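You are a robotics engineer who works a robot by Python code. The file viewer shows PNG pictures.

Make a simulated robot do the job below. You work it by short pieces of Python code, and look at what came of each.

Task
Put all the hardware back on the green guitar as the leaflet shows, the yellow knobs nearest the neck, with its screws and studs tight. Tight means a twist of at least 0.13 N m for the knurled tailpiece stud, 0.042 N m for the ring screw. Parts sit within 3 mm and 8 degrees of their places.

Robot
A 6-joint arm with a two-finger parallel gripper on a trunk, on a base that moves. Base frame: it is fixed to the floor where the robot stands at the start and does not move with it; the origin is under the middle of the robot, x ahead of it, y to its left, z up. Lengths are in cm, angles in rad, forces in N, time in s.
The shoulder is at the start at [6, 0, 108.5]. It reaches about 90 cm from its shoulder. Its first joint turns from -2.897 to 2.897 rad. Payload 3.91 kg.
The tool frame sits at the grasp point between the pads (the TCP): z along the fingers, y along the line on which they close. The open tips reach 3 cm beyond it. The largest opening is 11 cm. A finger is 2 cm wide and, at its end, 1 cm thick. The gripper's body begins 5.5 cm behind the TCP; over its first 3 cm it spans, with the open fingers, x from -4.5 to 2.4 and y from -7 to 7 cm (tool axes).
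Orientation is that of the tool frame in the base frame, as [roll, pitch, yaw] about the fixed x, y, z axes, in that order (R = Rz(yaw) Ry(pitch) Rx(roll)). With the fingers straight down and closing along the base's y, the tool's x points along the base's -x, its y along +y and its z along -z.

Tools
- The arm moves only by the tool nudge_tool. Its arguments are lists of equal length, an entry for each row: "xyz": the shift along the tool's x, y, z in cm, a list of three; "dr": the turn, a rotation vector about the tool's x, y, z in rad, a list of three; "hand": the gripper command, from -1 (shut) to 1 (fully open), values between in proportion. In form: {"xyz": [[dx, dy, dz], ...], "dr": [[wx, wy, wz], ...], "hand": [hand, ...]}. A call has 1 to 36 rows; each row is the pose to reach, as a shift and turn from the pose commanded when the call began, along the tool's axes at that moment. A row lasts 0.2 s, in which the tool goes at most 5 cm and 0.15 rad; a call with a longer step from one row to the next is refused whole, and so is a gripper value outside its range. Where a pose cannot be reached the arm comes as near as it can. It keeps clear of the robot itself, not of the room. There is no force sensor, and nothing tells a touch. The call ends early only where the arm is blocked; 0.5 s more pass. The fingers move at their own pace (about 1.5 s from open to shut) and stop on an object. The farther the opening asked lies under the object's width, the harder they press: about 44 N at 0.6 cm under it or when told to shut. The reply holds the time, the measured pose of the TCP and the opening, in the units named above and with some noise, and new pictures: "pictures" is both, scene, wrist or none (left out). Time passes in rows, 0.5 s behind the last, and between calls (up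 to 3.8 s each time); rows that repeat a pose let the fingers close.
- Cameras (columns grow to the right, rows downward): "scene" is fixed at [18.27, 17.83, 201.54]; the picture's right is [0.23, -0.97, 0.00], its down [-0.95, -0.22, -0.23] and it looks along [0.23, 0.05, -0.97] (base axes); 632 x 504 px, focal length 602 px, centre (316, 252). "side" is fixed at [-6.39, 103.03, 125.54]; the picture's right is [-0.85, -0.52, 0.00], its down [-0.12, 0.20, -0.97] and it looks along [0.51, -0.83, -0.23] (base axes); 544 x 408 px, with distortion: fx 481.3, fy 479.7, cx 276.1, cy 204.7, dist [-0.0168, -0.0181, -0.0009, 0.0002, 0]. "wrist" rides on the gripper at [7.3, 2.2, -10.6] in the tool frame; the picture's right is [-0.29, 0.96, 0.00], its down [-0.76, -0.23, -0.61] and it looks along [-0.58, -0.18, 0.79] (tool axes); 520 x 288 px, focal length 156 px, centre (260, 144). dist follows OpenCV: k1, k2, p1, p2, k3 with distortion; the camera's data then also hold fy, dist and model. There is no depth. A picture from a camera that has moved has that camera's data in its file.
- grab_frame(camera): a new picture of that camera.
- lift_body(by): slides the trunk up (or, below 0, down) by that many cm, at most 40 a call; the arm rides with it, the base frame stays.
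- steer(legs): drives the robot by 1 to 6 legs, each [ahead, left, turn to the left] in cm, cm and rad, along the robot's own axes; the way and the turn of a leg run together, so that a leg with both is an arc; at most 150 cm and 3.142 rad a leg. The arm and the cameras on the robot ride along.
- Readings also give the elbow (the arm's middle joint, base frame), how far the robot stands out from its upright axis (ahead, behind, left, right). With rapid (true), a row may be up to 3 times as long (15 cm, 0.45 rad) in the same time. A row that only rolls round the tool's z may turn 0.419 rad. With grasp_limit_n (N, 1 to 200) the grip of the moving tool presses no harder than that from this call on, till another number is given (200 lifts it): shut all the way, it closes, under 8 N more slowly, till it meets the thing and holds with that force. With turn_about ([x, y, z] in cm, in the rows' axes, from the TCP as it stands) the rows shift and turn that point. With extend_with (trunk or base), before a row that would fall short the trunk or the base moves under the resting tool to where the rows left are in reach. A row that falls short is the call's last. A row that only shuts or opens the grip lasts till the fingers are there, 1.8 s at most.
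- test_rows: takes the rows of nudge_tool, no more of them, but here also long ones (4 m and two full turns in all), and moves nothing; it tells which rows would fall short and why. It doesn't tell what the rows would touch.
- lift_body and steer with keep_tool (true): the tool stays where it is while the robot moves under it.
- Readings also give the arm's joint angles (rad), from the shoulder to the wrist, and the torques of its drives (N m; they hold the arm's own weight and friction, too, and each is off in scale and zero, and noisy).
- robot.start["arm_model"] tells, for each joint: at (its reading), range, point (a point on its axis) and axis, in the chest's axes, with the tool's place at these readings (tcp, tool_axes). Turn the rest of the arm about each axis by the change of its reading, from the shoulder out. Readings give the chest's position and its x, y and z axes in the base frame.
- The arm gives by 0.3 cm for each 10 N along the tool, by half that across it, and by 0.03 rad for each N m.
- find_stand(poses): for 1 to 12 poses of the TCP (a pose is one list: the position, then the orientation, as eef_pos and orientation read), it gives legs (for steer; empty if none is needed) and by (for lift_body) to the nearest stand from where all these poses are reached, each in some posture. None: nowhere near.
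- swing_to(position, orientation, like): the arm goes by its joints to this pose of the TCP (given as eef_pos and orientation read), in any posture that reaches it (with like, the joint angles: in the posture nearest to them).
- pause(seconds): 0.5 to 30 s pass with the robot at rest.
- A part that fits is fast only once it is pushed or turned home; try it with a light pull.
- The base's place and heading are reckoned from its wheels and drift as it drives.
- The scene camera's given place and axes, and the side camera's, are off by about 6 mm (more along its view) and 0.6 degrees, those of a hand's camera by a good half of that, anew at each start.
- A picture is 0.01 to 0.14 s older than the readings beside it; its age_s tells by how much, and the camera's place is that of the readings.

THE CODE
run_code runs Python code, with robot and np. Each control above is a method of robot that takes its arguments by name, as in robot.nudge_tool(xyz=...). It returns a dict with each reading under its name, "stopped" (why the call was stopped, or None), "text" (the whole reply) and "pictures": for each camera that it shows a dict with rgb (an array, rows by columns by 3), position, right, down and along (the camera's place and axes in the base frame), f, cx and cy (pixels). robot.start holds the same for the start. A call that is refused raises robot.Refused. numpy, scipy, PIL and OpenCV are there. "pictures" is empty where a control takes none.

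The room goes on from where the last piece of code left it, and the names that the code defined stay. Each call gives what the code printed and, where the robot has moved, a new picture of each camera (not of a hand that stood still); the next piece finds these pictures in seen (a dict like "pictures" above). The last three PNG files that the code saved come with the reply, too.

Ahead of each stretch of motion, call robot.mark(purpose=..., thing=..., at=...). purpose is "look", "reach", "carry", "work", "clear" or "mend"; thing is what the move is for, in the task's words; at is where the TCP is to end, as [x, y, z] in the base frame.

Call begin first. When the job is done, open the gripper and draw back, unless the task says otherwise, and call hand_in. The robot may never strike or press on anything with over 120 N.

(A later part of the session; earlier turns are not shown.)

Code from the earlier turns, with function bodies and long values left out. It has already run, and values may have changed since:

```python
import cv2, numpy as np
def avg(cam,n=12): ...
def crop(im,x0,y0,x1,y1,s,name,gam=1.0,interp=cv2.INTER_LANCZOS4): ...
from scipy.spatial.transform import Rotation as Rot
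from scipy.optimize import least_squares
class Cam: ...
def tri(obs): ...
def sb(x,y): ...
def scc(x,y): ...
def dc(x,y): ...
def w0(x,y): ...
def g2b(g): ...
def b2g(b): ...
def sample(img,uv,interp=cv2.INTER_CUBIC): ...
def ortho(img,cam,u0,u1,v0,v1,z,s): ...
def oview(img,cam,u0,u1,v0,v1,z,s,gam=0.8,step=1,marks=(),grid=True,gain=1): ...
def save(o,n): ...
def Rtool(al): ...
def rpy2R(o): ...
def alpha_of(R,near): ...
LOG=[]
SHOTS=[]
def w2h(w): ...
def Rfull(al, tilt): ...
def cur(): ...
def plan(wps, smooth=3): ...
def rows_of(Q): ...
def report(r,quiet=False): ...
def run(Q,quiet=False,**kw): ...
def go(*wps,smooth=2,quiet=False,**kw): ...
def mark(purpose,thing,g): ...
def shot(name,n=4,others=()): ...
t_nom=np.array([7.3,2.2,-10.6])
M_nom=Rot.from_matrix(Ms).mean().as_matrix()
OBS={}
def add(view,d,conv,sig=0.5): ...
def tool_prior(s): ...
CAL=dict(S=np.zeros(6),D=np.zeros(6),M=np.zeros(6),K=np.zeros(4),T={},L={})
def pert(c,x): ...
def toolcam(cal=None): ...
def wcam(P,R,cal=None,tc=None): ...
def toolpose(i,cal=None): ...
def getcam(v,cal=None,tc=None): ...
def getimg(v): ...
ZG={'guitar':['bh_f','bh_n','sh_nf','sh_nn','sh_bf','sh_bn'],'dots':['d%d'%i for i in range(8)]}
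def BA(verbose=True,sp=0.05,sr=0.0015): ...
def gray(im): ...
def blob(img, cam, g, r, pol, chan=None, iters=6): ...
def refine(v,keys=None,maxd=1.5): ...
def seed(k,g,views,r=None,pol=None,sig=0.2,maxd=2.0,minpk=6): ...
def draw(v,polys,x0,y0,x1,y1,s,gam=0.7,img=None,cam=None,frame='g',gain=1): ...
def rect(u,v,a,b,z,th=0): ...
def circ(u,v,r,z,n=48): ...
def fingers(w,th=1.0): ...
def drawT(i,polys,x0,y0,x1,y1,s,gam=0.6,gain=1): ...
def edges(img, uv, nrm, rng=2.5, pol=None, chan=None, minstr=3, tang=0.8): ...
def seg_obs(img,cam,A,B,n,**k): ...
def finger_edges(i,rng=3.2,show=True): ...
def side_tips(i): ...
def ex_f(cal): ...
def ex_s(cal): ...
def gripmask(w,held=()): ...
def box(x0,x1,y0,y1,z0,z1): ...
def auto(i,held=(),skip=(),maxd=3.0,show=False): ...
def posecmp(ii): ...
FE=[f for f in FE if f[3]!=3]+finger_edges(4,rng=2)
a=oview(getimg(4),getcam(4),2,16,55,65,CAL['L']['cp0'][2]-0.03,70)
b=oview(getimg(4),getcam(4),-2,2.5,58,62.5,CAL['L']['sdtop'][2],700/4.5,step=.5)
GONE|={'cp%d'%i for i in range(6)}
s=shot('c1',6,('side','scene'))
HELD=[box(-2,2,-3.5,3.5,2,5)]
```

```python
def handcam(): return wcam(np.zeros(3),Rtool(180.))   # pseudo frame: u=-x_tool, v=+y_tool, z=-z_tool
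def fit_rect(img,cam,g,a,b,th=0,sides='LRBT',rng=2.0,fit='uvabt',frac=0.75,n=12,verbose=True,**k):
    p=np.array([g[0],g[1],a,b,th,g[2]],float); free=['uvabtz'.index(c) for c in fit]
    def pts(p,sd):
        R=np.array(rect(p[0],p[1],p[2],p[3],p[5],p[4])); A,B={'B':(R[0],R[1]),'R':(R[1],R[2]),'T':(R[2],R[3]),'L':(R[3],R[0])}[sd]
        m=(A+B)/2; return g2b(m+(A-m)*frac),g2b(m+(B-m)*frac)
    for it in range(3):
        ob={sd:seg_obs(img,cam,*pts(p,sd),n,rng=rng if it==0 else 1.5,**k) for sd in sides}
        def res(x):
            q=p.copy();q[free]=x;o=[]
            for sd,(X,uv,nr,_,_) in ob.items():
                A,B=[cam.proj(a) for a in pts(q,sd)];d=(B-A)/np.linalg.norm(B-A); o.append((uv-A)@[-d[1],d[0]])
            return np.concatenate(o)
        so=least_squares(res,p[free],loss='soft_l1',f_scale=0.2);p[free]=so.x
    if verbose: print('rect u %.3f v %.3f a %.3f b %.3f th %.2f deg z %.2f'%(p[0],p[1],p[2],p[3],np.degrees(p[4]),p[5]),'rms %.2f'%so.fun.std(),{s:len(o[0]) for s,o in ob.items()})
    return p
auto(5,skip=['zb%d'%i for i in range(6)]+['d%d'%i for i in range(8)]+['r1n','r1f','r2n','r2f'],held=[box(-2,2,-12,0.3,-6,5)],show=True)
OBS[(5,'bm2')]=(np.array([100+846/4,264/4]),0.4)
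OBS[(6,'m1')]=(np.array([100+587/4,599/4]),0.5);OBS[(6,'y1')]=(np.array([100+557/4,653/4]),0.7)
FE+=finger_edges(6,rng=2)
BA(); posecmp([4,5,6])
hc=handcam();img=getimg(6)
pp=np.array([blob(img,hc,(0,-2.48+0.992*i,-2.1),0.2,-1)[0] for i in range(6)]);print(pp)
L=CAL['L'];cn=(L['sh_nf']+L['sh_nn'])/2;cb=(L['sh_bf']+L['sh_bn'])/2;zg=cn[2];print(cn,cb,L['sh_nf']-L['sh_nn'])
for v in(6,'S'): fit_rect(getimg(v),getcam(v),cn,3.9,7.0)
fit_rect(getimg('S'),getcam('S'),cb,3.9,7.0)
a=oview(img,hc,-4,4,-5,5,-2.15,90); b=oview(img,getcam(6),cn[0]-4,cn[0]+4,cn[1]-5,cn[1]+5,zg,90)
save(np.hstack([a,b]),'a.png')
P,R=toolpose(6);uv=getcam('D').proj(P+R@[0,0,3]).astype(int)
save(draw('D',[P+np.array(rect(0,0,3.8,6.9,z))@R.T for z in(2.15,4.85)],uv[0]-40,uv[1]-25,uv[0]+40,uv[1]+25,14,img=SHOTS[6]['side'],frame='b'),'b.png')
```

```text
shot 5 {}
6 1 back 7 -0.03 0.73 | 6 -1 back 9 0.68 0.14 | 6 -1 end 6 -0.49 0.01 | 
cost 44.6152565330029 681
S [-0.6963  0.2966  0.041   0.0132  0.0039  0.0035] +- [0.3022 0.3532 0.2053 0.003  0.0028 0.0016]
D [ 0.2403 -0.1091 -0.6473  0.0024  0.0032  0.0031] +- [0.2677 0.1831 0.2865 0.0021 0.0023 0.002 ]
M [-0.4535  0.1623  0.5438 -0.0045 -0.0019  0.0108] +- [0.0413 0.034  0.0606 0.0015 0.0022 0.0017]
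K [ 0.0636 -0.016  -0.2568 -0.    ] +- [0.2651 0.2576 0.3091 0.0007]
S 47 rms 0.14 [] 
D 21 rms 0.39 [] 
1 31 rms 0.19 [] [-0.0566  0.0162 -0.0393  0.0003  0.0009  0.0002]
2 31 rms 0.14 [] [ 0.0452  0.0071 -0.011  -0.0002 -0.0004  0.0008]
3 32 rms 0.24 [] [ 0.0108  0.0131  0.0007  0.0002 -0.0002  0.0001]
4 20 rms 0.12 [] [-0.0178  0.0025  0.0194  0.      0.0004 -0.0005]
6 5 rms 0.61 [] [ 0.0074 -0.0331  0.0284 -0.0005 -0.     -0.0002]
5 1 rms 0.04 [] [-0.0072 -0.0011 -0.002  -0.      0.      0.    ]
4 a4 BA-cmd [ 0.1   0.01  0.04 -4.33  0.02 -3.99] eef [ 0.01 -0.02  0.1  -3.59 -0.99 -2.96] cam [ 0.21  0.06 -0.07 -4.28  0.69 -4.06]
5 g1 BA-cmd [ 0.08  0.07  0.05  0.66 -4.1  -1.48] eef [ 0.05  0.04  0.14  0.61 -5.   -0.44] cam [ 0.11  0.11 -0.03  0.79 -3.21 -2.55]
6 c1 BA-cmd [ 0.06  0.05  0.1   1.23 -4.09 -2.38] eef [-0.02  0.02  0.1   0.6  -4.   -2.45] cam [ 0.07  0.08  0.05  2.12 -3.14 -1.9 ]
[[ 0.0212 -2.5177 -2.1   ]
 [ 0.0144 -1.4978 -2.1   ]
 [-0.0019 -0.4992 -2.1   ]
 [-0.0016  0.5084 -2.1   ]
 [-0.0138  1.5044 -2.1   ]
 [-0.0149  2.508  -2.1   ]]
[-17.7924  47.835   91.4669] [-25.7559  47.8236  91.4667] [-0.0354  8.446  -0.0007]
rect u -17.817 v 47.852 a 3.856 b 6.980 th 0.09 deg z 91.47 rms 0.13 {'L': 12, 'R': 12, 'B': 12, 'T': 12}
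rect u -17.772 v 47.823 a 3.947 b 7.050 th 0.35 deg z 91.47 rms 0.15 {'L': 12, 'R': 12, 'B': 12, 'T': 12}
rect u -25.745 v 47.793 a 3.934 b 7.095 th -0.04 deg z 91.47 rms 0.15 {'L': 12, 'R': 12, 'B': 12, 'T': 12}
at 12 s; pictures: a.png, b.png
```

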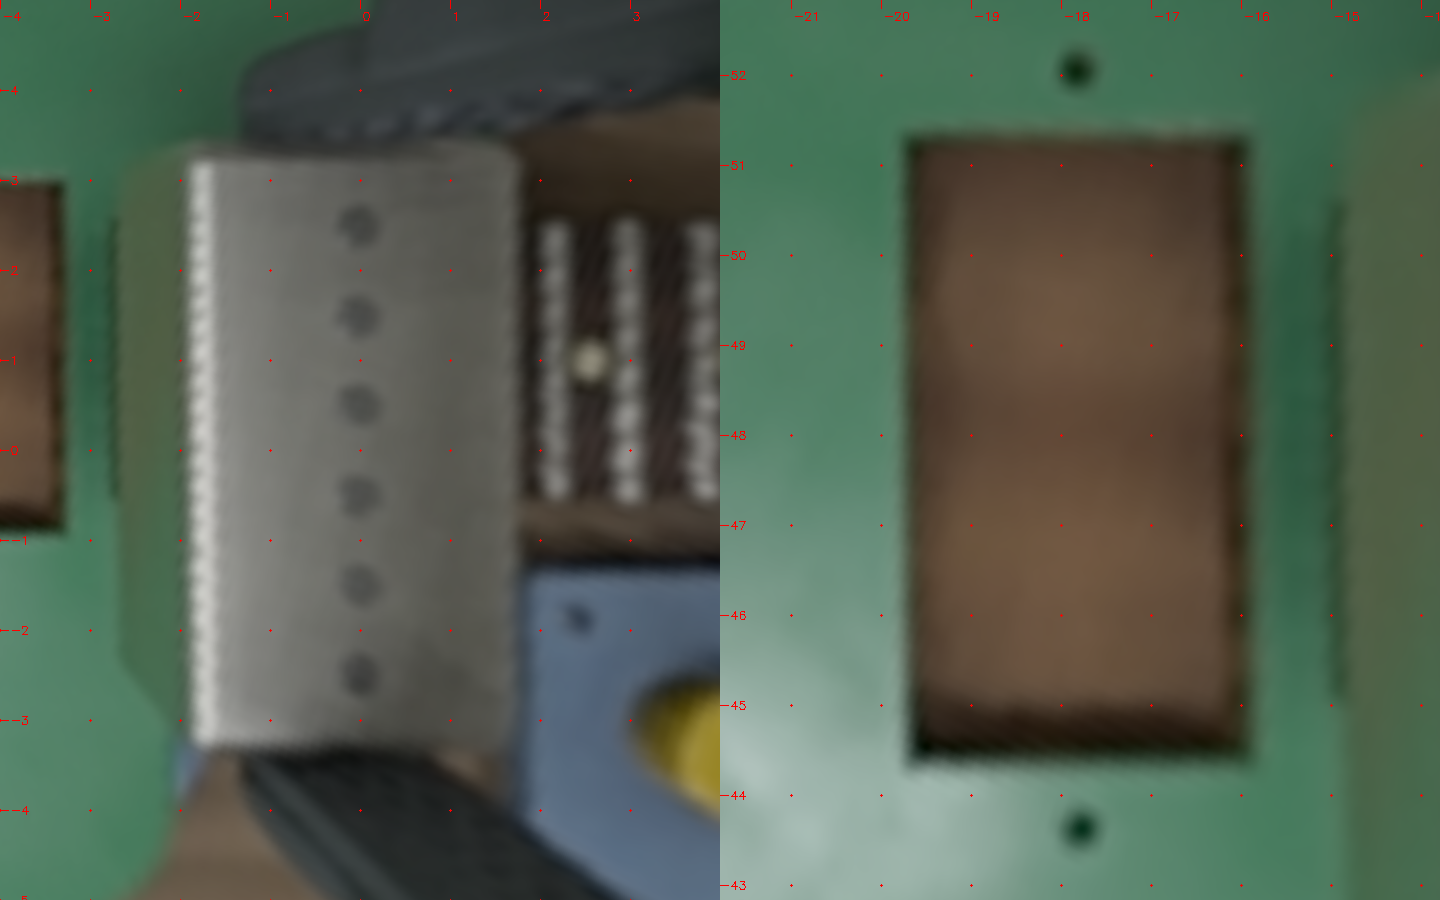

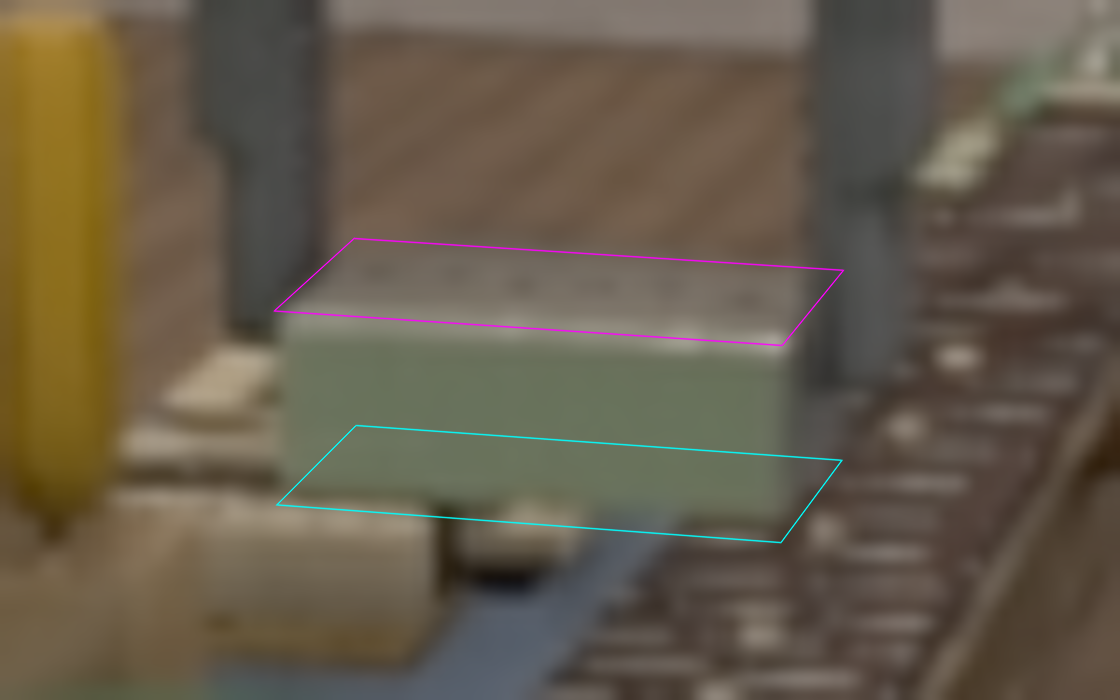

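```python
def quickpose(i,sp=0.05,sr=0.0015):
    ob=[(g2b(CAL['L'][k]),uv,sg) for (v,k),(uv,sg) in OBS.items() if v==i]
    X=np.array([o[0] for o in ob]);U=np.array([o[1] for o in ob]);S=np.array([o[2] for o in ob]);tc=toolcam()
    def res(x):
        CAL['T'][i]=x; return np.r_[((getcam(i,None,tc).proj(X)-U)/S[:,None]).ravel(),x/np.r_[[sp]*3,[sr]*3]]
    so=least_squares(res,np.zeros(6),x_scale=np.r_[[sp]*3,[sr]*3],loss='soft_l1',f_scale=2);res(so.x)
    print('quickpose',so.x,'res px',np.round(so.fun[:-6].reshape(-1,2)*S[:,None],1).tolist())
def inhand(i,h):  # G position of pseudo-frame point h at shot i
    P,R=toolpose(i); return b2g(P+R@np.array([-h[0],h[1],-h[2]]))
go(dict(p=(-17.86,47.79,98.5),al=179.95),dict(z=96.75,step=1.5))
s=shot('c2',6,('side',));i=len(SHOTS)-1
auto(i,HELD,show=True);quickpose(i);posecmp([i])
print(inhand(i,(-0.03,0,-4.5)),cn)
crop(s['img'],180,20,340,160,8,'a.png',0.7)
P,R=toolpose(i);uv=getcam('D').proj(P+R@[0,0,3]).astype(int)
save(draw('D',[],uv[0]-40,uv[1]-25,uv[0]+40,uv[1]+25,14,img=s['side'],frame='b'),'b.png')
```

```text
t13.1 g [-17.61  47.56  96.86] err [ 0.25 -0.23  0.11] rot [ 1. -3.  4.] al 179.9 w 6.91 tq [1.05, -17.03, -0.42, -5.36, 0.06, -0.03, 0.02] ch 108.38 
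shot 7 {'sh_bn': (-0.1, 0.3)}
quickpose [ 0.01    0.0176 -0.0052  0.0001 -0.0001 -0.0002] res px [[0.0, -0.0]]
7 c2 BA-cmd [ 0.17 -0.07  0.04  1.66 -3.24  4.05] eef [ 0.25 -0.23  0.11  0.6  -3.    3.92] cam [ 0.13  0.06 -0.02  2.54 -3.53  4.5 ]
[-17.7027  47.7279  92.2899] [-17.7924  47.835   91.4669]
at 13 s; pictures: scene, wrist, side, a.png, b.png
```

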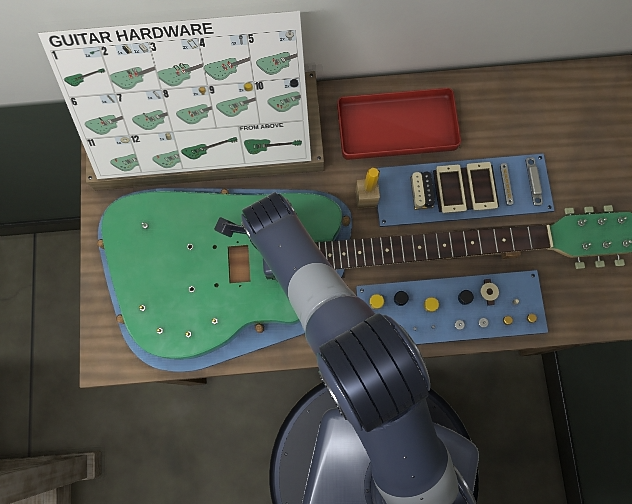

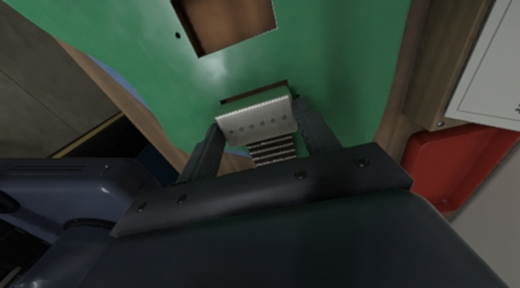

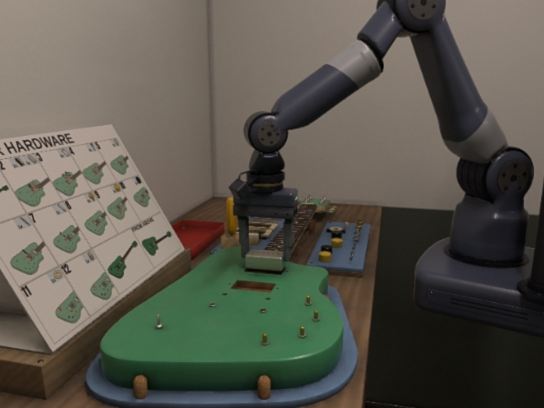

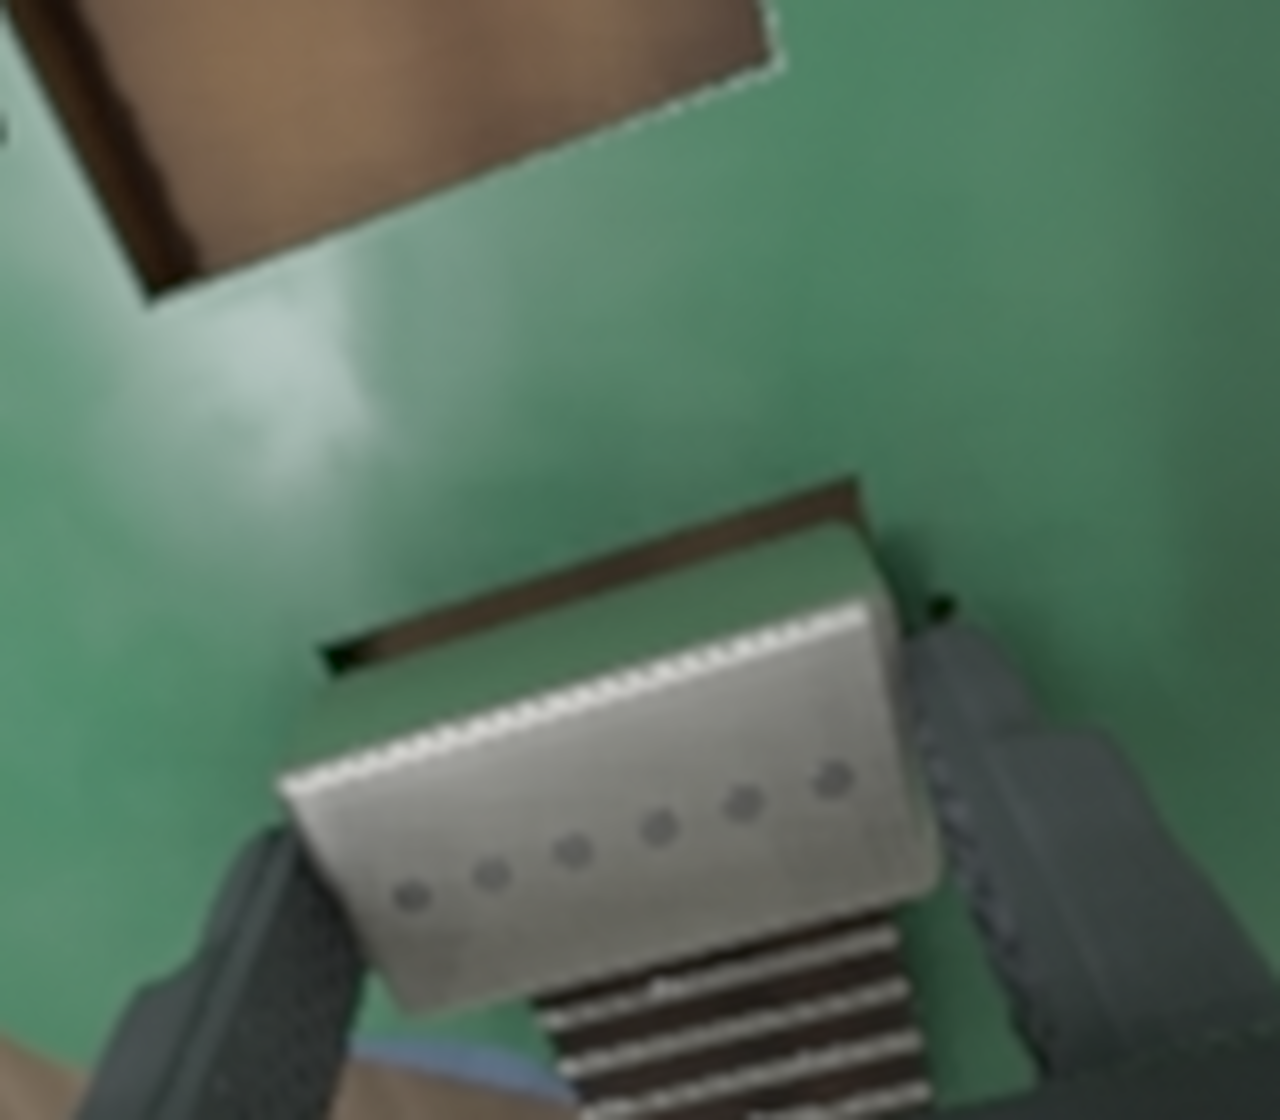

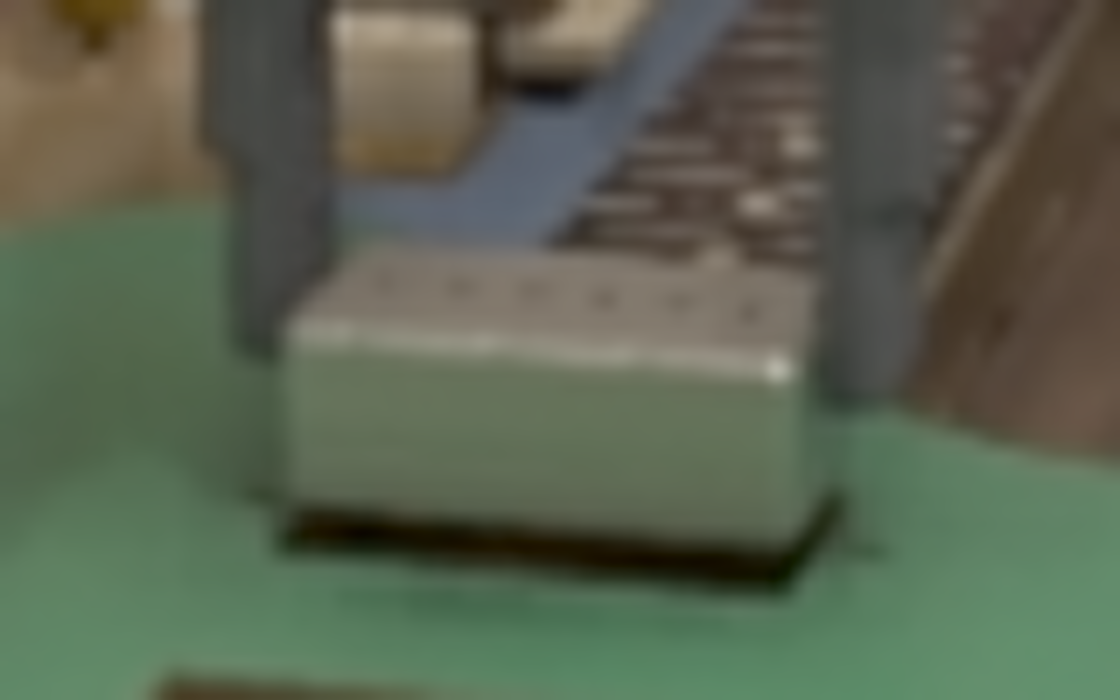

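```python
def guitar_frame():
    L=CAL['L'];cn=(L['sh_nf']+L['sh_nn'])/2;cb=(L['sh_bf']+L['sh_bn'])/2
    d=(L['sh_nf']-L['sh_nn']+L['sh_bf']-L['sh_bn']);e=cn-cb
    th=0.6*np.arctan2(-d[0],d[1])+0.4*np.arctan2(e[1],e[0]); return cn,cb,th
EOB={}
def rect_edges(i,c,a,b,th,spec,rng=2.5,**k):
    R=np.array(rect(c[0],c[1],a,b,c[2],th)); cam=getcam(i)
    for sd,(f0,f1) in spec.items():
        A,B={'B':(R[0],R[1]),'R':(R[1],R[2]),'T':(R[3],R[2]),'L':(R[0],R[3])}[sd]
        X,uv,nr,off,st=seg_obs(getimg(i),cam,g2b(A+(B-A)*f0),g2b(A+(B-A)*f1),8,rng=rng,**k)
        print(sd,off.round(1),end=' ')
        for x,u,n in zip(X,uv,nr): EOB.setdefault(i,[]).append((x,u,n))
    print()
def quickpose(i,sp=0.07,sr=0.0015,quiet=False):
    ob=[(g2b(CAL['L'][k]),uv,sg) for (v,k),(uv,sg) in OBS.items() if v==i];tc=toolcam();eo=EOB.get(i,[])
    def res(x):
        CAL['T'][i]=x;c=getcam(i,None,tc)
        return np.r_[np.ravel([(c.proj(X)-U)/S for X,U,S in ob]),[(c.proj(X)-U)@n/0.5 for X,U,n in eo],x/np.r_[[sp]*3,[sr]*3]]
    so=least_squares(res,np.zeros(6),x_scale=np.r_[[sp]*3,[sr]*3],loss='soft_l1',f_scale=2);res(so.x)
    if not quiet: print('quickpose',so.x,'res/sig',np.round(so.fun[:-6],1).tolist())
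cn,cb,th=guitar_frame();print(cn,cb,np.degrees(th))
RG=[1,-1,0]
rect_edges(7,cn,3.9,7.0,th,dict(L=(.15,.9),T=(.03,.15)),rng=2)
rect_edges(7,cb,3.9,7.0,th,dict(R=(.15,.9),T=(.7,.95),B=(.5,.95)),rng=2)
quickpose(7);posecmp([7]);print(inhand(7,(-0.03,0,-4.5)))
AM=robot.start['arm_model']
def FK(r):
    q=np.array(r['joint angles'])-AM['at'];P=np.array(AM['tcp'],float);R=np.array(AM['tool_axes']).T
    for j in range(6,-1,-1):
        if j==2: continue
        a=np.array(AM['axis'][j]);a/=np.linalg.norm(a);Q=Rot.from_rotvec(a*q[j]).as_matrix();p=np.array(AM['point'][j]);P=p+Q@(P-p);R=Q@R
    C=np.array(r['chest axes']).T
    return np.array(r['chest position'])+C@P,C@R
for i,s in enumerate(SHOTS):
    P,R=FK(s['log']['r']);Pb,Rb=toolpose(i);print(i,b2g(P-Pb).round(2),(1000*b2g(Rot.from_matrix(R@Rb.T).as_rotvec())).round(1),'FK-cmd',b2g(P-s['log']['P']).round(2))
```

```text
[-17.7924  47.835   91.4669] [-25.7559  47.8236  91.4667] 0.1426445664582791
L [-0.3 -0.4 -0.4 -0.3 -0.4 -0.5 -0.4 -0.4] T [-0.3 -0.2 -0.1 -0.1 -0.1 -0.3 -0.5 -0.6] 
R [ 0.1 -0.  -0.1 -0.3 -0.5 -0.5 -0.6 -0.9] T [0.4 0.1 0.3 0.2 0.3 0.2 0.2 0.3] B [0.3 0.3 0.3 0.2 0.2 0.1 0.1 0.1] 
quickpose [ 0.0097 -0.0035  0.0105 -0.     -0.0001 -0.0026] res/sig [-0.5, -0.6, 0.2, 0.3, 0.3, 0.2, 0.2, 0.4, 0.2, 0.2, 0.5, 0.3, 0.2, 0.2, 0.3, 0.5, 0.9, 1.1, -0.7, -0.4, -0.4, -0.1, 0.4, 0.2, 0.5, 0.9, -0.5, 0.0, -0.3, -0.1, -0.2, -0.0, -0.2, -0.4, -0.5, -0.4, -0.4, -0.3, -0.3, -0.2, -0.1, -0.1]
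7 c2 BA-cmd [ 0.19 -0.08  0.06  1.64 -3.32  1.65] eef [ 0.25 -0.23  0.11  0.6  -3.    3.92] cam [ 0.13  0.06 -0.02  2.54 -3.53  4.5 ]
[-17.6824  47.7211  92.3056]
0 [ 0.07 -0.14  0.06] [-0.1  0.5  0.2] FK-cmd [ 0.07 -0.12  0.06]
1 [ 0.06 -0.17 -0.03] [ 0.6  0.3 -1.9] FK-cmd [-0.01 -0.08  0.02]
2 [ 0.19 -0.08  0.08] [ 1.   1.2 -0.5] FK-cmd [ 0.22 -0.1   0.06]
3 [ 0.08 -0.04  0.02] [-1.2 -0.1  2.3] FK-cmd [0.22 0.1  0.02]
4 [ 0.09 -0.08  0.  ] [-0.2 -0.   0.7] FK-cmd [ 0.2  -0.08  0.04]
5 [ 0.09 -0.03  0.03] [0.5 1.2 1.3] FK-cmd [0.18 0.04 0.08]
6 [-0.01 -0.1  -0.03] [0.4 1.5 1.9] FK-cmd [ 0.04 -0.05  0.07]
7 [ 0.01 -0.13 -0.07] [-0.1  0.9  0.6] FK-cmd [ 0.21 -0.2  -0.01]
at 13 s; pictures: none, as the robot has not moved
```

```python
def fk_err():
    l=LOG[-1];P,R=FK(l['r']);return (b2g(P-l['P'])-FKB).round(2),(1000*b2g(Rot.from_matrix(R@l['R'].T).as_rotvec())).round(1)
FKB=np.array([0.07,-0.10,0.0])
go(dict(p=(-17.97,47.90,96.45),al=179.7,n=2),dict(z=95.7,step=0.4));print(fk_err())
s=shot('c3',4,('side',));i=len(SHOTS)-1
auto(i,HELD,show=True)
rect_edges(i,cb,3.9,7.0,th,dict(R=(.15,.9),T=(.7,.95),B=(.5,.95)),rng=2.5)
quickpose(i,quiet=True);posecmp([i]);print(inhand(i,(-0.03,0,-4.5)))
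crop(s['img'],180,20,340,160,6,'a.png',0.7)
```

```text
t14.4 g [-18.01  47.77  95.8 ] err [-0.04 -0.13  0.1 ] rot [ 2. -5. -1.] al 179.7 w 6.91 tq [0.34, -16.86, -0.39, -5.54, 0.24, -0.04, 0.03] ch 108.38 
(array([ 0.05, -0.12,  0.08]), array([-0.4, -5. , -0.3]))
shot 8 {'sh_bn': (0.6, -0.5)}
R [-0.3 -0.3 -0.3 -0.5 -0.6 -0.8 -0.8 -1. ] T [-0.4 -0.7 -0.6 -0.6 -0.4 -0.7 -0.5 -0.5] B [-0.7 -0.5 -0.7 -0.4 -0.5 -0.5 -0.5 -0.5] 
8 c3 BA-cmd [ 0.12 -0.09  0.14  0.9  -5.75 -0.72] eef [-0.04 -0.13  0.1   1.56 -5.01 -0.72] cam [ 0.22  0.03  0.11  0.49 -6.65  0.7 ]
[-17.8543  47.811   91.336 ]
at 14 s; pictures: scene, wrist, side, a.png
```

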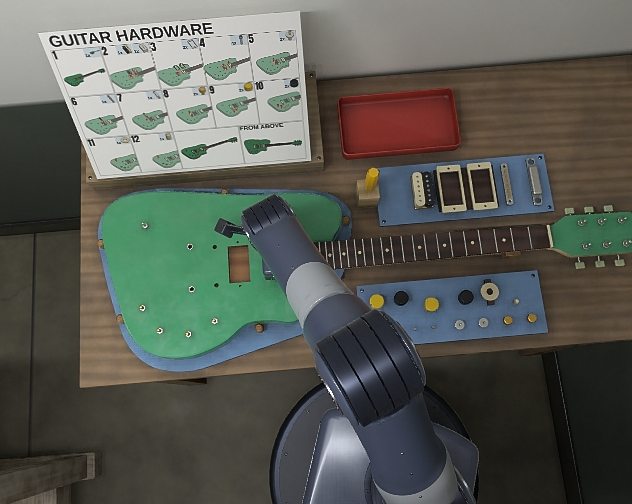

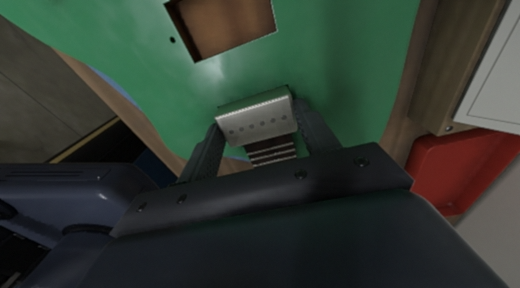

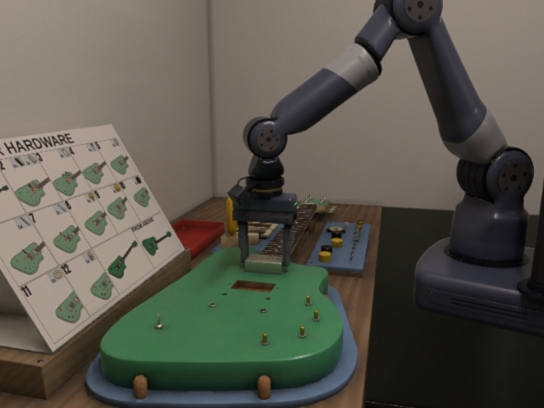

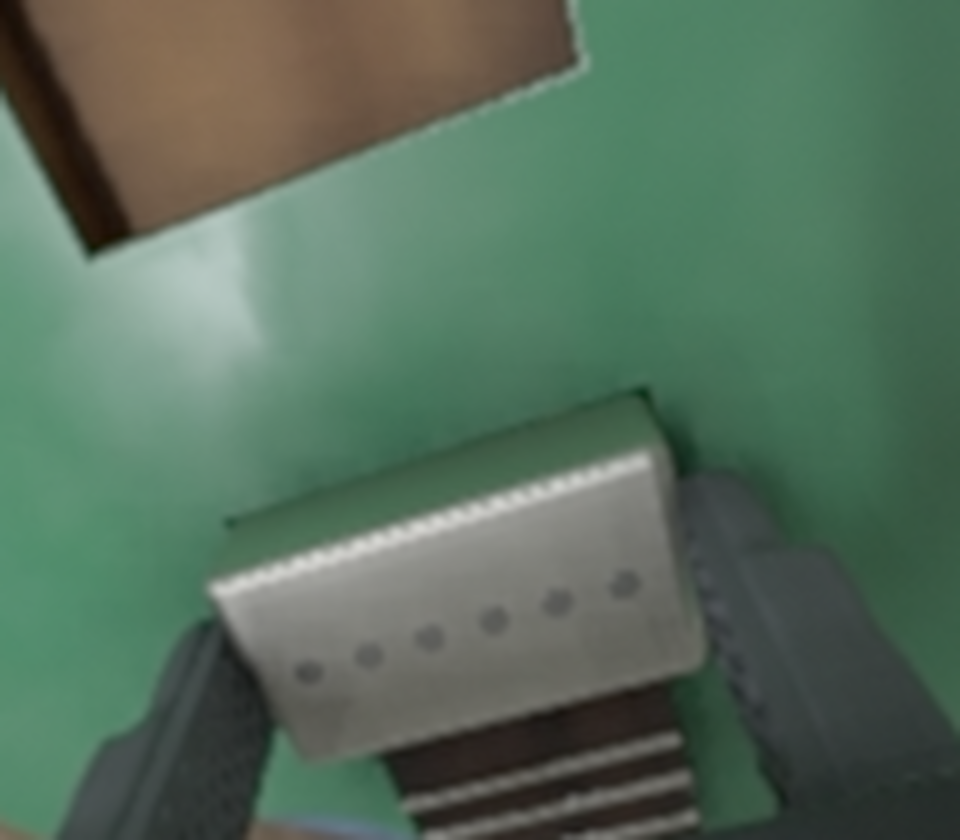

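```python
go(dict(p=(-17.94,47.91,94.7),step=0.35));print(fk_err())
s=shot('c4',4,('side',));i=len(SHOTS)-1
auto(i,HELD,show=True)
rect_edges(i,cb,3.9,7.0,th,dict(R=(.15,.9),T=(.7,.95),B=(.5,.95)),rng=2.5)
quickpose(i,quiet=True);posecmp([i]);print(inhand(i,(-0.03,0,-4.5)))
print(np.array([blob(s['img'],handcam(),(0,-2.48+0.992*j,-2.1),0.2,-1)[0] for j in (0,5)]))
crop(s['img'],180,20,340,160,6,'a.png',0.7)
```

```text
t15.5 g [-17.93  47.7   94.69] err [ 0.01 -0.21 -0.01] rot [-1. -3. -1.] al 179.7 w 6.91 tq [1.1, -17.34, -0.38, -5.12, 0.12, -0.01, -0.02] ch 108.38 
(array([ 0.03, -0.06,  0.02]), array([-0.3, -3.2, -2.2]))
shot 9 {'sh_bn': (-0.4, -1.2)}
R [-1.4 -1.4 -1.5 -1.6 -1.9 -1.9 -2.  -2.3] T [0.9 0.9 0.9 0.9 0.8 1.  0.8 1. ] B [0.2 0.2 0.1 0.1 0.1 0.1 0.  0.1] 
9 c4 BA-cmd [ 0.12 -0.05  0.09  0.18 -3.63 -2.03] eef [ 0.01 -0.21 -0.01 -0.61 -3.   -0.72] cam [ 0.03  0.03 -0.02  1.07 -4.66 -1.22]
[-17.8367  47.8641  90.2928]
[[ 0.0091 -2.5122 -2.1   ]
 [-0.016   2.5043 -2.1   ]]
at 16 s; pictures: scene, wrist, side, a.png
```

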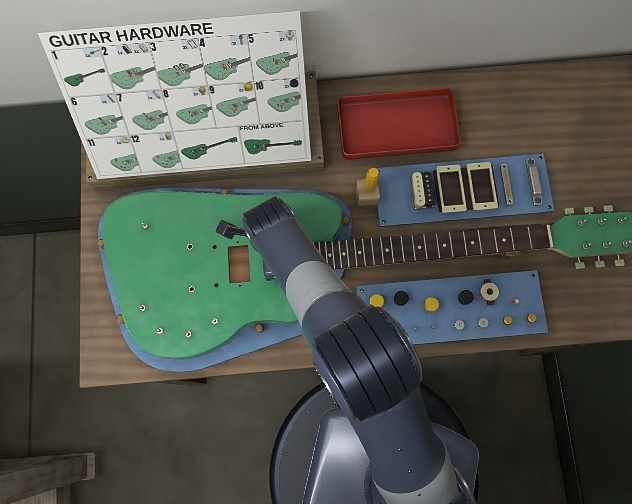

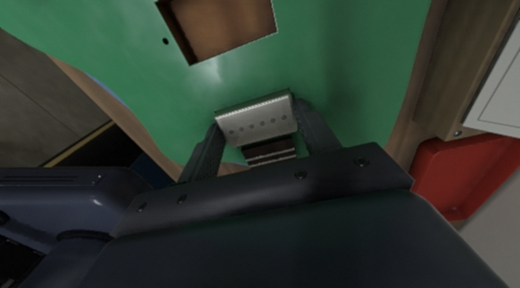

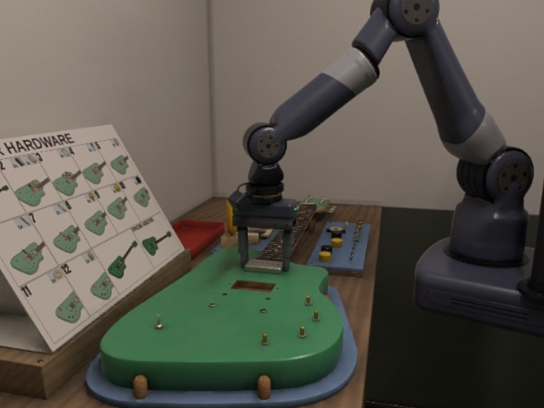

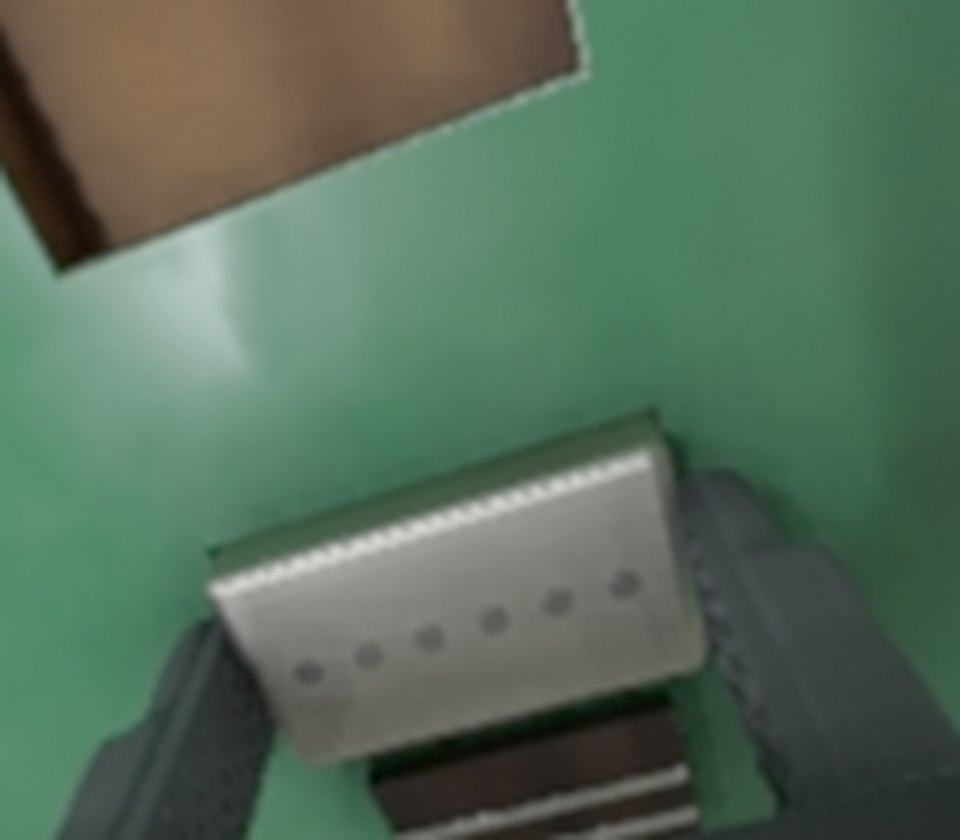

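```python
go(dict(z=94.3,step=0.2));print(fk_err())
s=shot('c5',4,('side',));i=len(SHOTS)-1
auto(i,HELD,show=True)
rect_edges(i,cb,3.9,7.0,th,dict(R=(.15,.9),T=(.7,.95),B=(.5,.95)),rng=2.5)
quickpose(i,quiet=True);posecmp([i]);print(inhand(i,(-0.03,0,-4.5)))
print(np.array([blob(s['img'],handcam(),(0,-2.48+0.992*j,-2.1),0.2,-1)[0] for j in (0,5)]))
```

```text
t16.3 g [-17.93  47.7   94.68] err [ 0.01 -0.21  0.38] rot [-1. -3. -1.] al 179.7 w 6.91 tq [0.85, -11.74, -0.44, -3.29, 0.15, -0.17, 0.02] ch 108.40 
(array([ 0.05, -0.07,  0.42]), array([ 1.1, -2.5, -2.3]))
shot 10 {'sh_bn': (-0.3, -1.3)}
R [-1.4 -1.4 -1.5 -1.6 -1.9 -1.9 -2.  -2.2] T [0.9 0.9 0.9 0.9 0.8 1.  0.8 0.9] B [0.2 0.1 0.1 0.1 0.1 0.1 0.  0. ] 
10 c5 BA-cmd [ 0.12 -0.05  0.49  0.43 -3.25 -1.92] eef [ 0.01 -0.21  0.38 -0.61 -3.   -0.72] cam [ 0.05  0.03  0.37  1.58 -3.89 -1.11]
[-17.8332  47.8639  90.2864]
[[ 0.0088 -2.5103 -2.1   ]
 [-0.0147  2.5036 -2.1   ]]
at 16 s; pictures: scene, wrist, side
```

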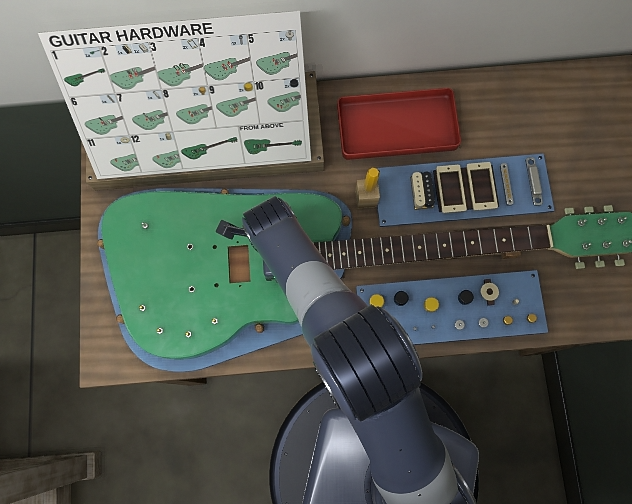

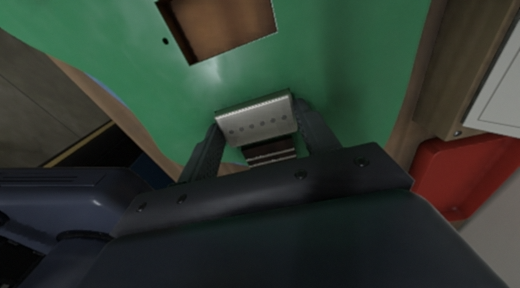

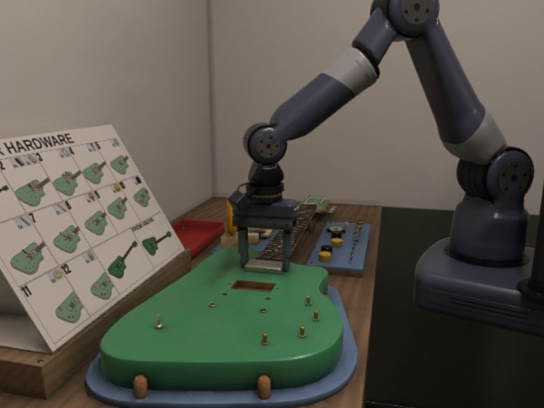

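```python
mark('clear','chrome pickup',(-17.9,47.9,99))
go(dict(z=94.7,w=7.6),dict(w=8.3,z=94.8),smooth=1)
mark('reach','black-and-cream pickup',(10.95,60.37,91.4))
go(dict(z=99.5,w=8.5,step=3),dict(p=(7,49.5,101)),dict(p=(10.85,59.5,99.5)),dict(p=(10.85,60.37,96),al=180.2,step=2.5));print(fk_err())
s=shot('z1',6,('side',));i=len(SHOTS)-1
auto(i,show=True)
crop(s['img'],100,0,420,200,4,'a.png',0.7)
pol=[rect(cb[0],cb[1],3.9,7.0,cb[2]-d,th) for d in (0,1.2,1.55)]
save(draw(9,pol,150,0,290,75,10),'b.png')
```

```text
t17.1 g [-17.81  47.59  94.85] err [ 0.13 -0.32  0.05] rot [ 0. -4.  0.] al 179.7 w 8.30 tq [0.9, -16.74, -0.43, -5.13, 0.05, 0.09, 0.03] ch 108.38 
t20.4 g [11.09 60.26 96.2 ] err [ 0.24 -0.11  0.2 ] rot [-1. -1. -0.] al 180.2 w 8.47 tq [0.87, -20.26, -0.33, -5.67, 0.12, -0.08, 0.01] ch 108.59 
(array([ 0.23, -0.2 ,  0.33]), array([ 0.7,  1.4, -0.7]))
shot 11 {'d3': (1.4, -0.0), 'd4': (1.1, -0.0), 'd5': (0.9, -0.0), 'zb0': (1.0, 0.0), 'zc0': (1.0, 0.2), 'zb1': (0.9, 0.1), 'zc1': (0.9, -0.0), 'zb2': (0.9, -0.3), 'zc2': (0.8, 0.2), 'zb3': (0.9, -0.2), 'zc3': (1.1, 0.1), 'zb4': (0.7, -0.2), 'zc4': (1.0, -0.2), 'zb5': (1.0, -0.1), 'zc5': (1.0, -0.1), 'r1n': (0.8, -0.0), 'r1f': (1.1, -0.0)}
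at 20 s; pictures: scene, wrist, side, a.png, b.png
```

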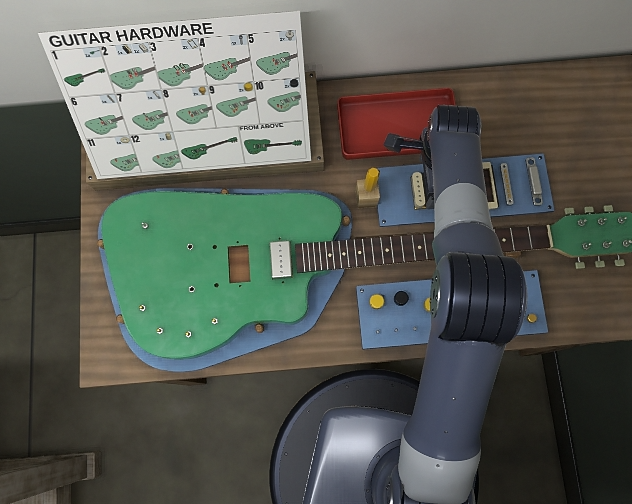

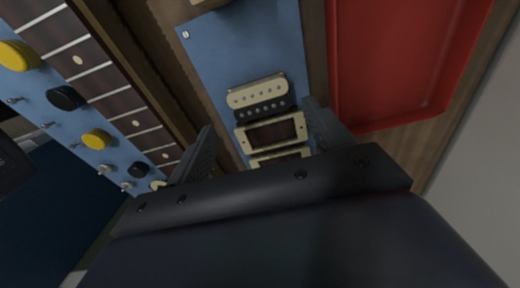

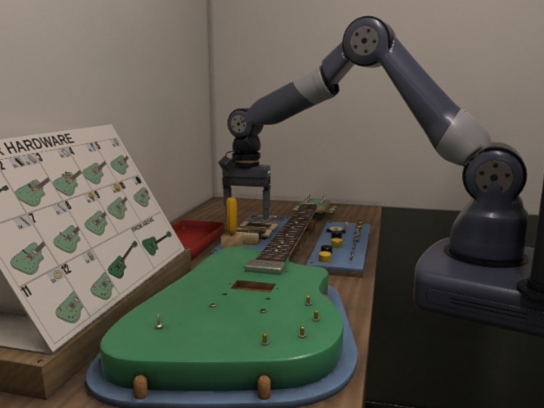

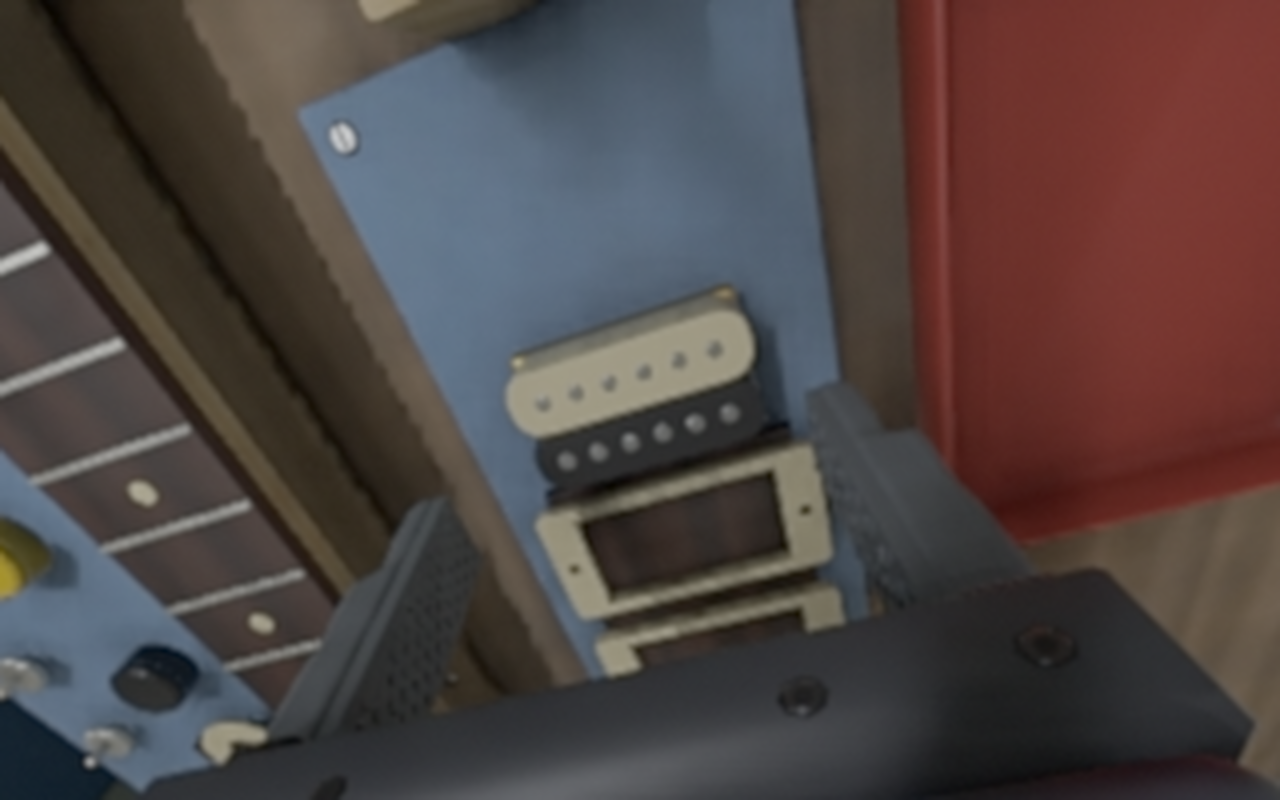

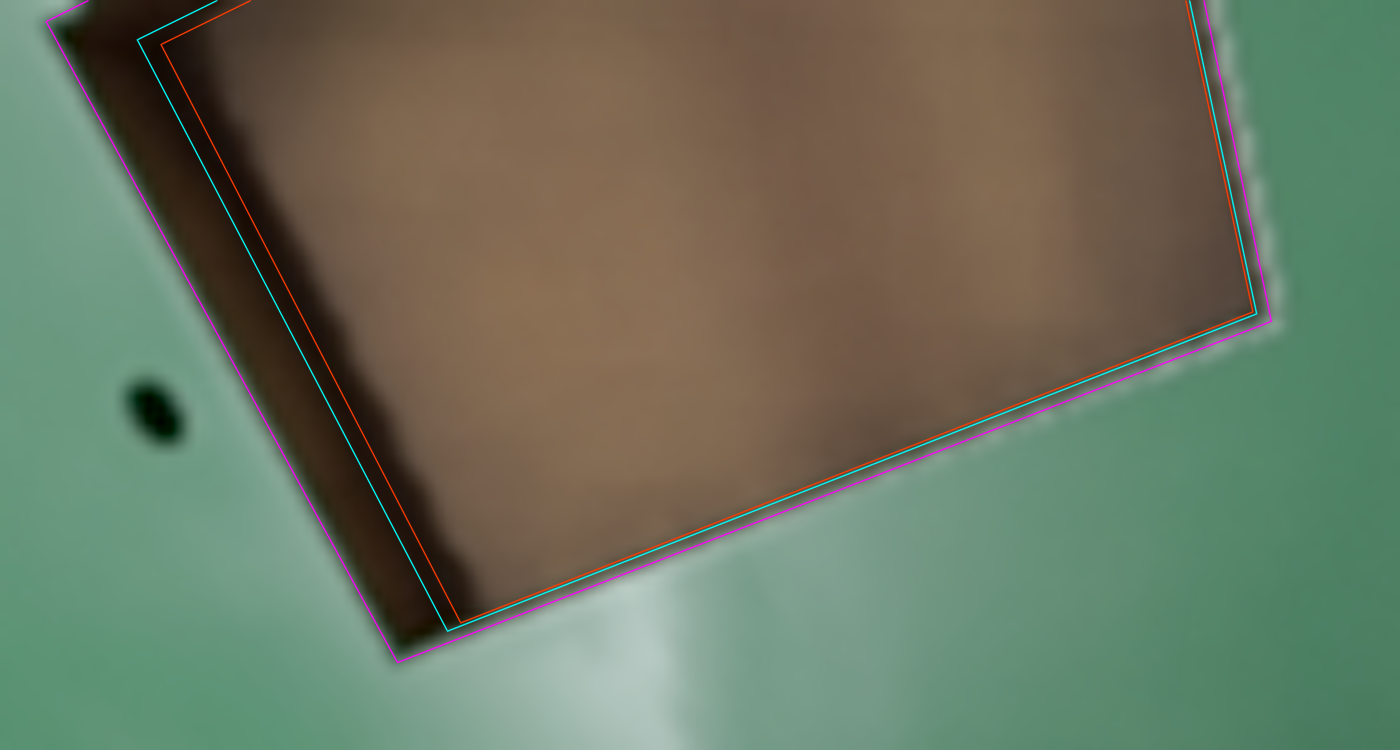

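```python
OBS[(11,'bm1')]=(np.array([100+343/4,137/4]),0.4)
for i in (8,9,10): OBS.pop((i,'sh_bn'),None)
OBS.pop((7,'sh_bn'),None)
def tool_prior(s):
    r=s['log']['r'];R1=rpy2R(r['orientation']);P1=np.array(r['eef_pos'])
    c=s['cam'];R2=c.R@M_nom.T;P2=c.C-R2@t_nom
    P3,R3=FK(r);P3=P3-g2b(FKB)
    return (P1+P2+P3)/3,Rot.from_matrix([R1,R2,R3]).mean().as_matrix()
for s in SHOTS: s.pop('prior',None)
BA(); posecmp([4,6,11])
L=CAL['L'];zc=np.mean([L[k] for k in ZG['zp']],0);print(zc,L['zb5']-L['zb0'],L['zc5']-L['zc0'],L['bm1'],L['bm2'])
save(oview(getimg(11),getcam(11),7,15,56,65,zc[2]-0.05,100),'a.png')
```

```text
cost 48.11682797963552 723
S [-0.7954  0.3126  0.1071  0.0131  0.0031  0.0034] +- [0.2971 0.3497 0.2034 0.003  0.0028 0.0016]
D [ 0.1887 -0.0368 -0.6229  0.0025  0.0029  0.0032] +- [0.2649 0.1811 0.286  0.0021 0.0023 0.002 ]
M [-0.4511  0.1642  0.5458 -0.0045 -0.0022  0.0111] +- [0.0404 0.0333 0.0601 0.0015 0.0021 0.0016]
K [ 0.0368 -0.0011 -0.272  -0.0001] +- [0.2634 0.2541 0.3029 0.0007]
S 47 rms 0.15 [] 
D 21 rms 0.39 [] 
6 5 rms 0.63 [] [ 0.0182 -0.0356  0.0306 -0.0006 -0.0002 -0.0003]
11 18 rms 0.11 [] [-0.0466 -0.0018 -0.0222  0.0001  0.0002 -0.0004]
4 a4 BA-cmd [ 0.11  0.03  0.04 -4.4   0.07 -3.76] eef [ 0.01 -0.02  0.1  -3.59 -0.99 -2.96] cam [ 0.21  0.06 -0.07 -4.28  0.69 -4.06]
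6 c1 BA-cmd [ 0.05  0.05  0.1   1.42 -3.82 -1.89] eef [-0.02  0.02  0.1   0.6  -4.   -2.45] cam [ 0.07  0.08  0.05  2.12 -3.14 -1.9 ]
11 z1 BA-cmd [ 0.22 -0.18  0.24  0.42  0.41 -0.84] eef [ 0.24 -0.11  0.2  -0.59 -1.   -0.45] cam [ 0.22 -0.12  0.26  1.85  0.46 -0.3 ]
[10.9691 60.4227 89.3083] [-0.0191  4.9691  0.0008] [-0.0343  4.9842  0.0008] [ 2.7823 55.0708 86.5808] [ 2.7579 65.6681 86.5842]
at 20 s; pictures: a.png
```

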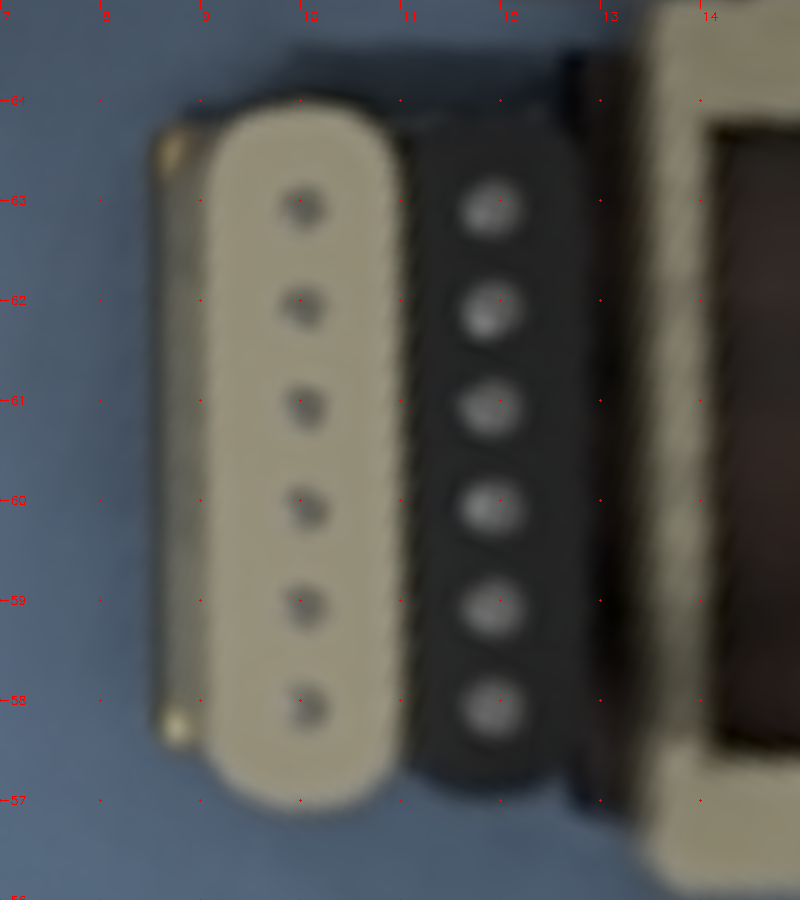

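```python
go(dict(p=(10.78,60.55,91.28),al=180.35,w=8.2,step=2.0));print(fk_err())
r=go(dict(w=6.0),smooth=1)
s=shot('zg',4);i=len(SHOTS)-1
hc=handcam()
def zebra_inhand(img):
    a=np.array([blob(img,hc,(-0.92,-2.49+0.996*j,-2.15),0.22,-1)[0] for j in range(6)]);b=np.array([blob(img,hc,(0.92,-2.49+0.996*j,-2.15),0.25,1)[0] for j in range(6)])
    m=(a+b)/2;print('centre',m.mean(0),'yaw',-np.degrees(np.polyfit(m[:,1],m[:,0],1)[0]),'len',m[-1,1]-m[0,1],'sep',(b-a).mean(0));return m.mean(0)
zebra_inhand(s['img'])
crop(s['img'],180,20,340,160,6,'a.png',0.7)
```

```text
t21.8 g [10.92 60.39 91.35] err [ 0.14 -0.16  0.07] rot [-3. -1. -3.] al 180.3 w 8.26 tq [0.88, -20.9, -0.46, -5.3, 0.1, -0.06, 0.0] ch 108.59 
(array([ 0.11, -0.11,  0.21]), array([-1.6, -0.1, -0.4]))
t22.6 g [10.97 60.41 91.37] err [ 0.19 -0.14  0.09] rot [-3. -1. -3.] al 180.3 w 6.95 tq [1.04, -20.36, -0.41, -5.54, 0.08, 0.1, 0.01] ch 108.59 
centre [ 0.0101 -0.0101 -2.15  ] yaw -0.04242745134612265 len 4.958210899232414 sep [ 1.8427 -0.0077  0.    ]
at 23 s; pictures: scene, wrist, side, a.png
```

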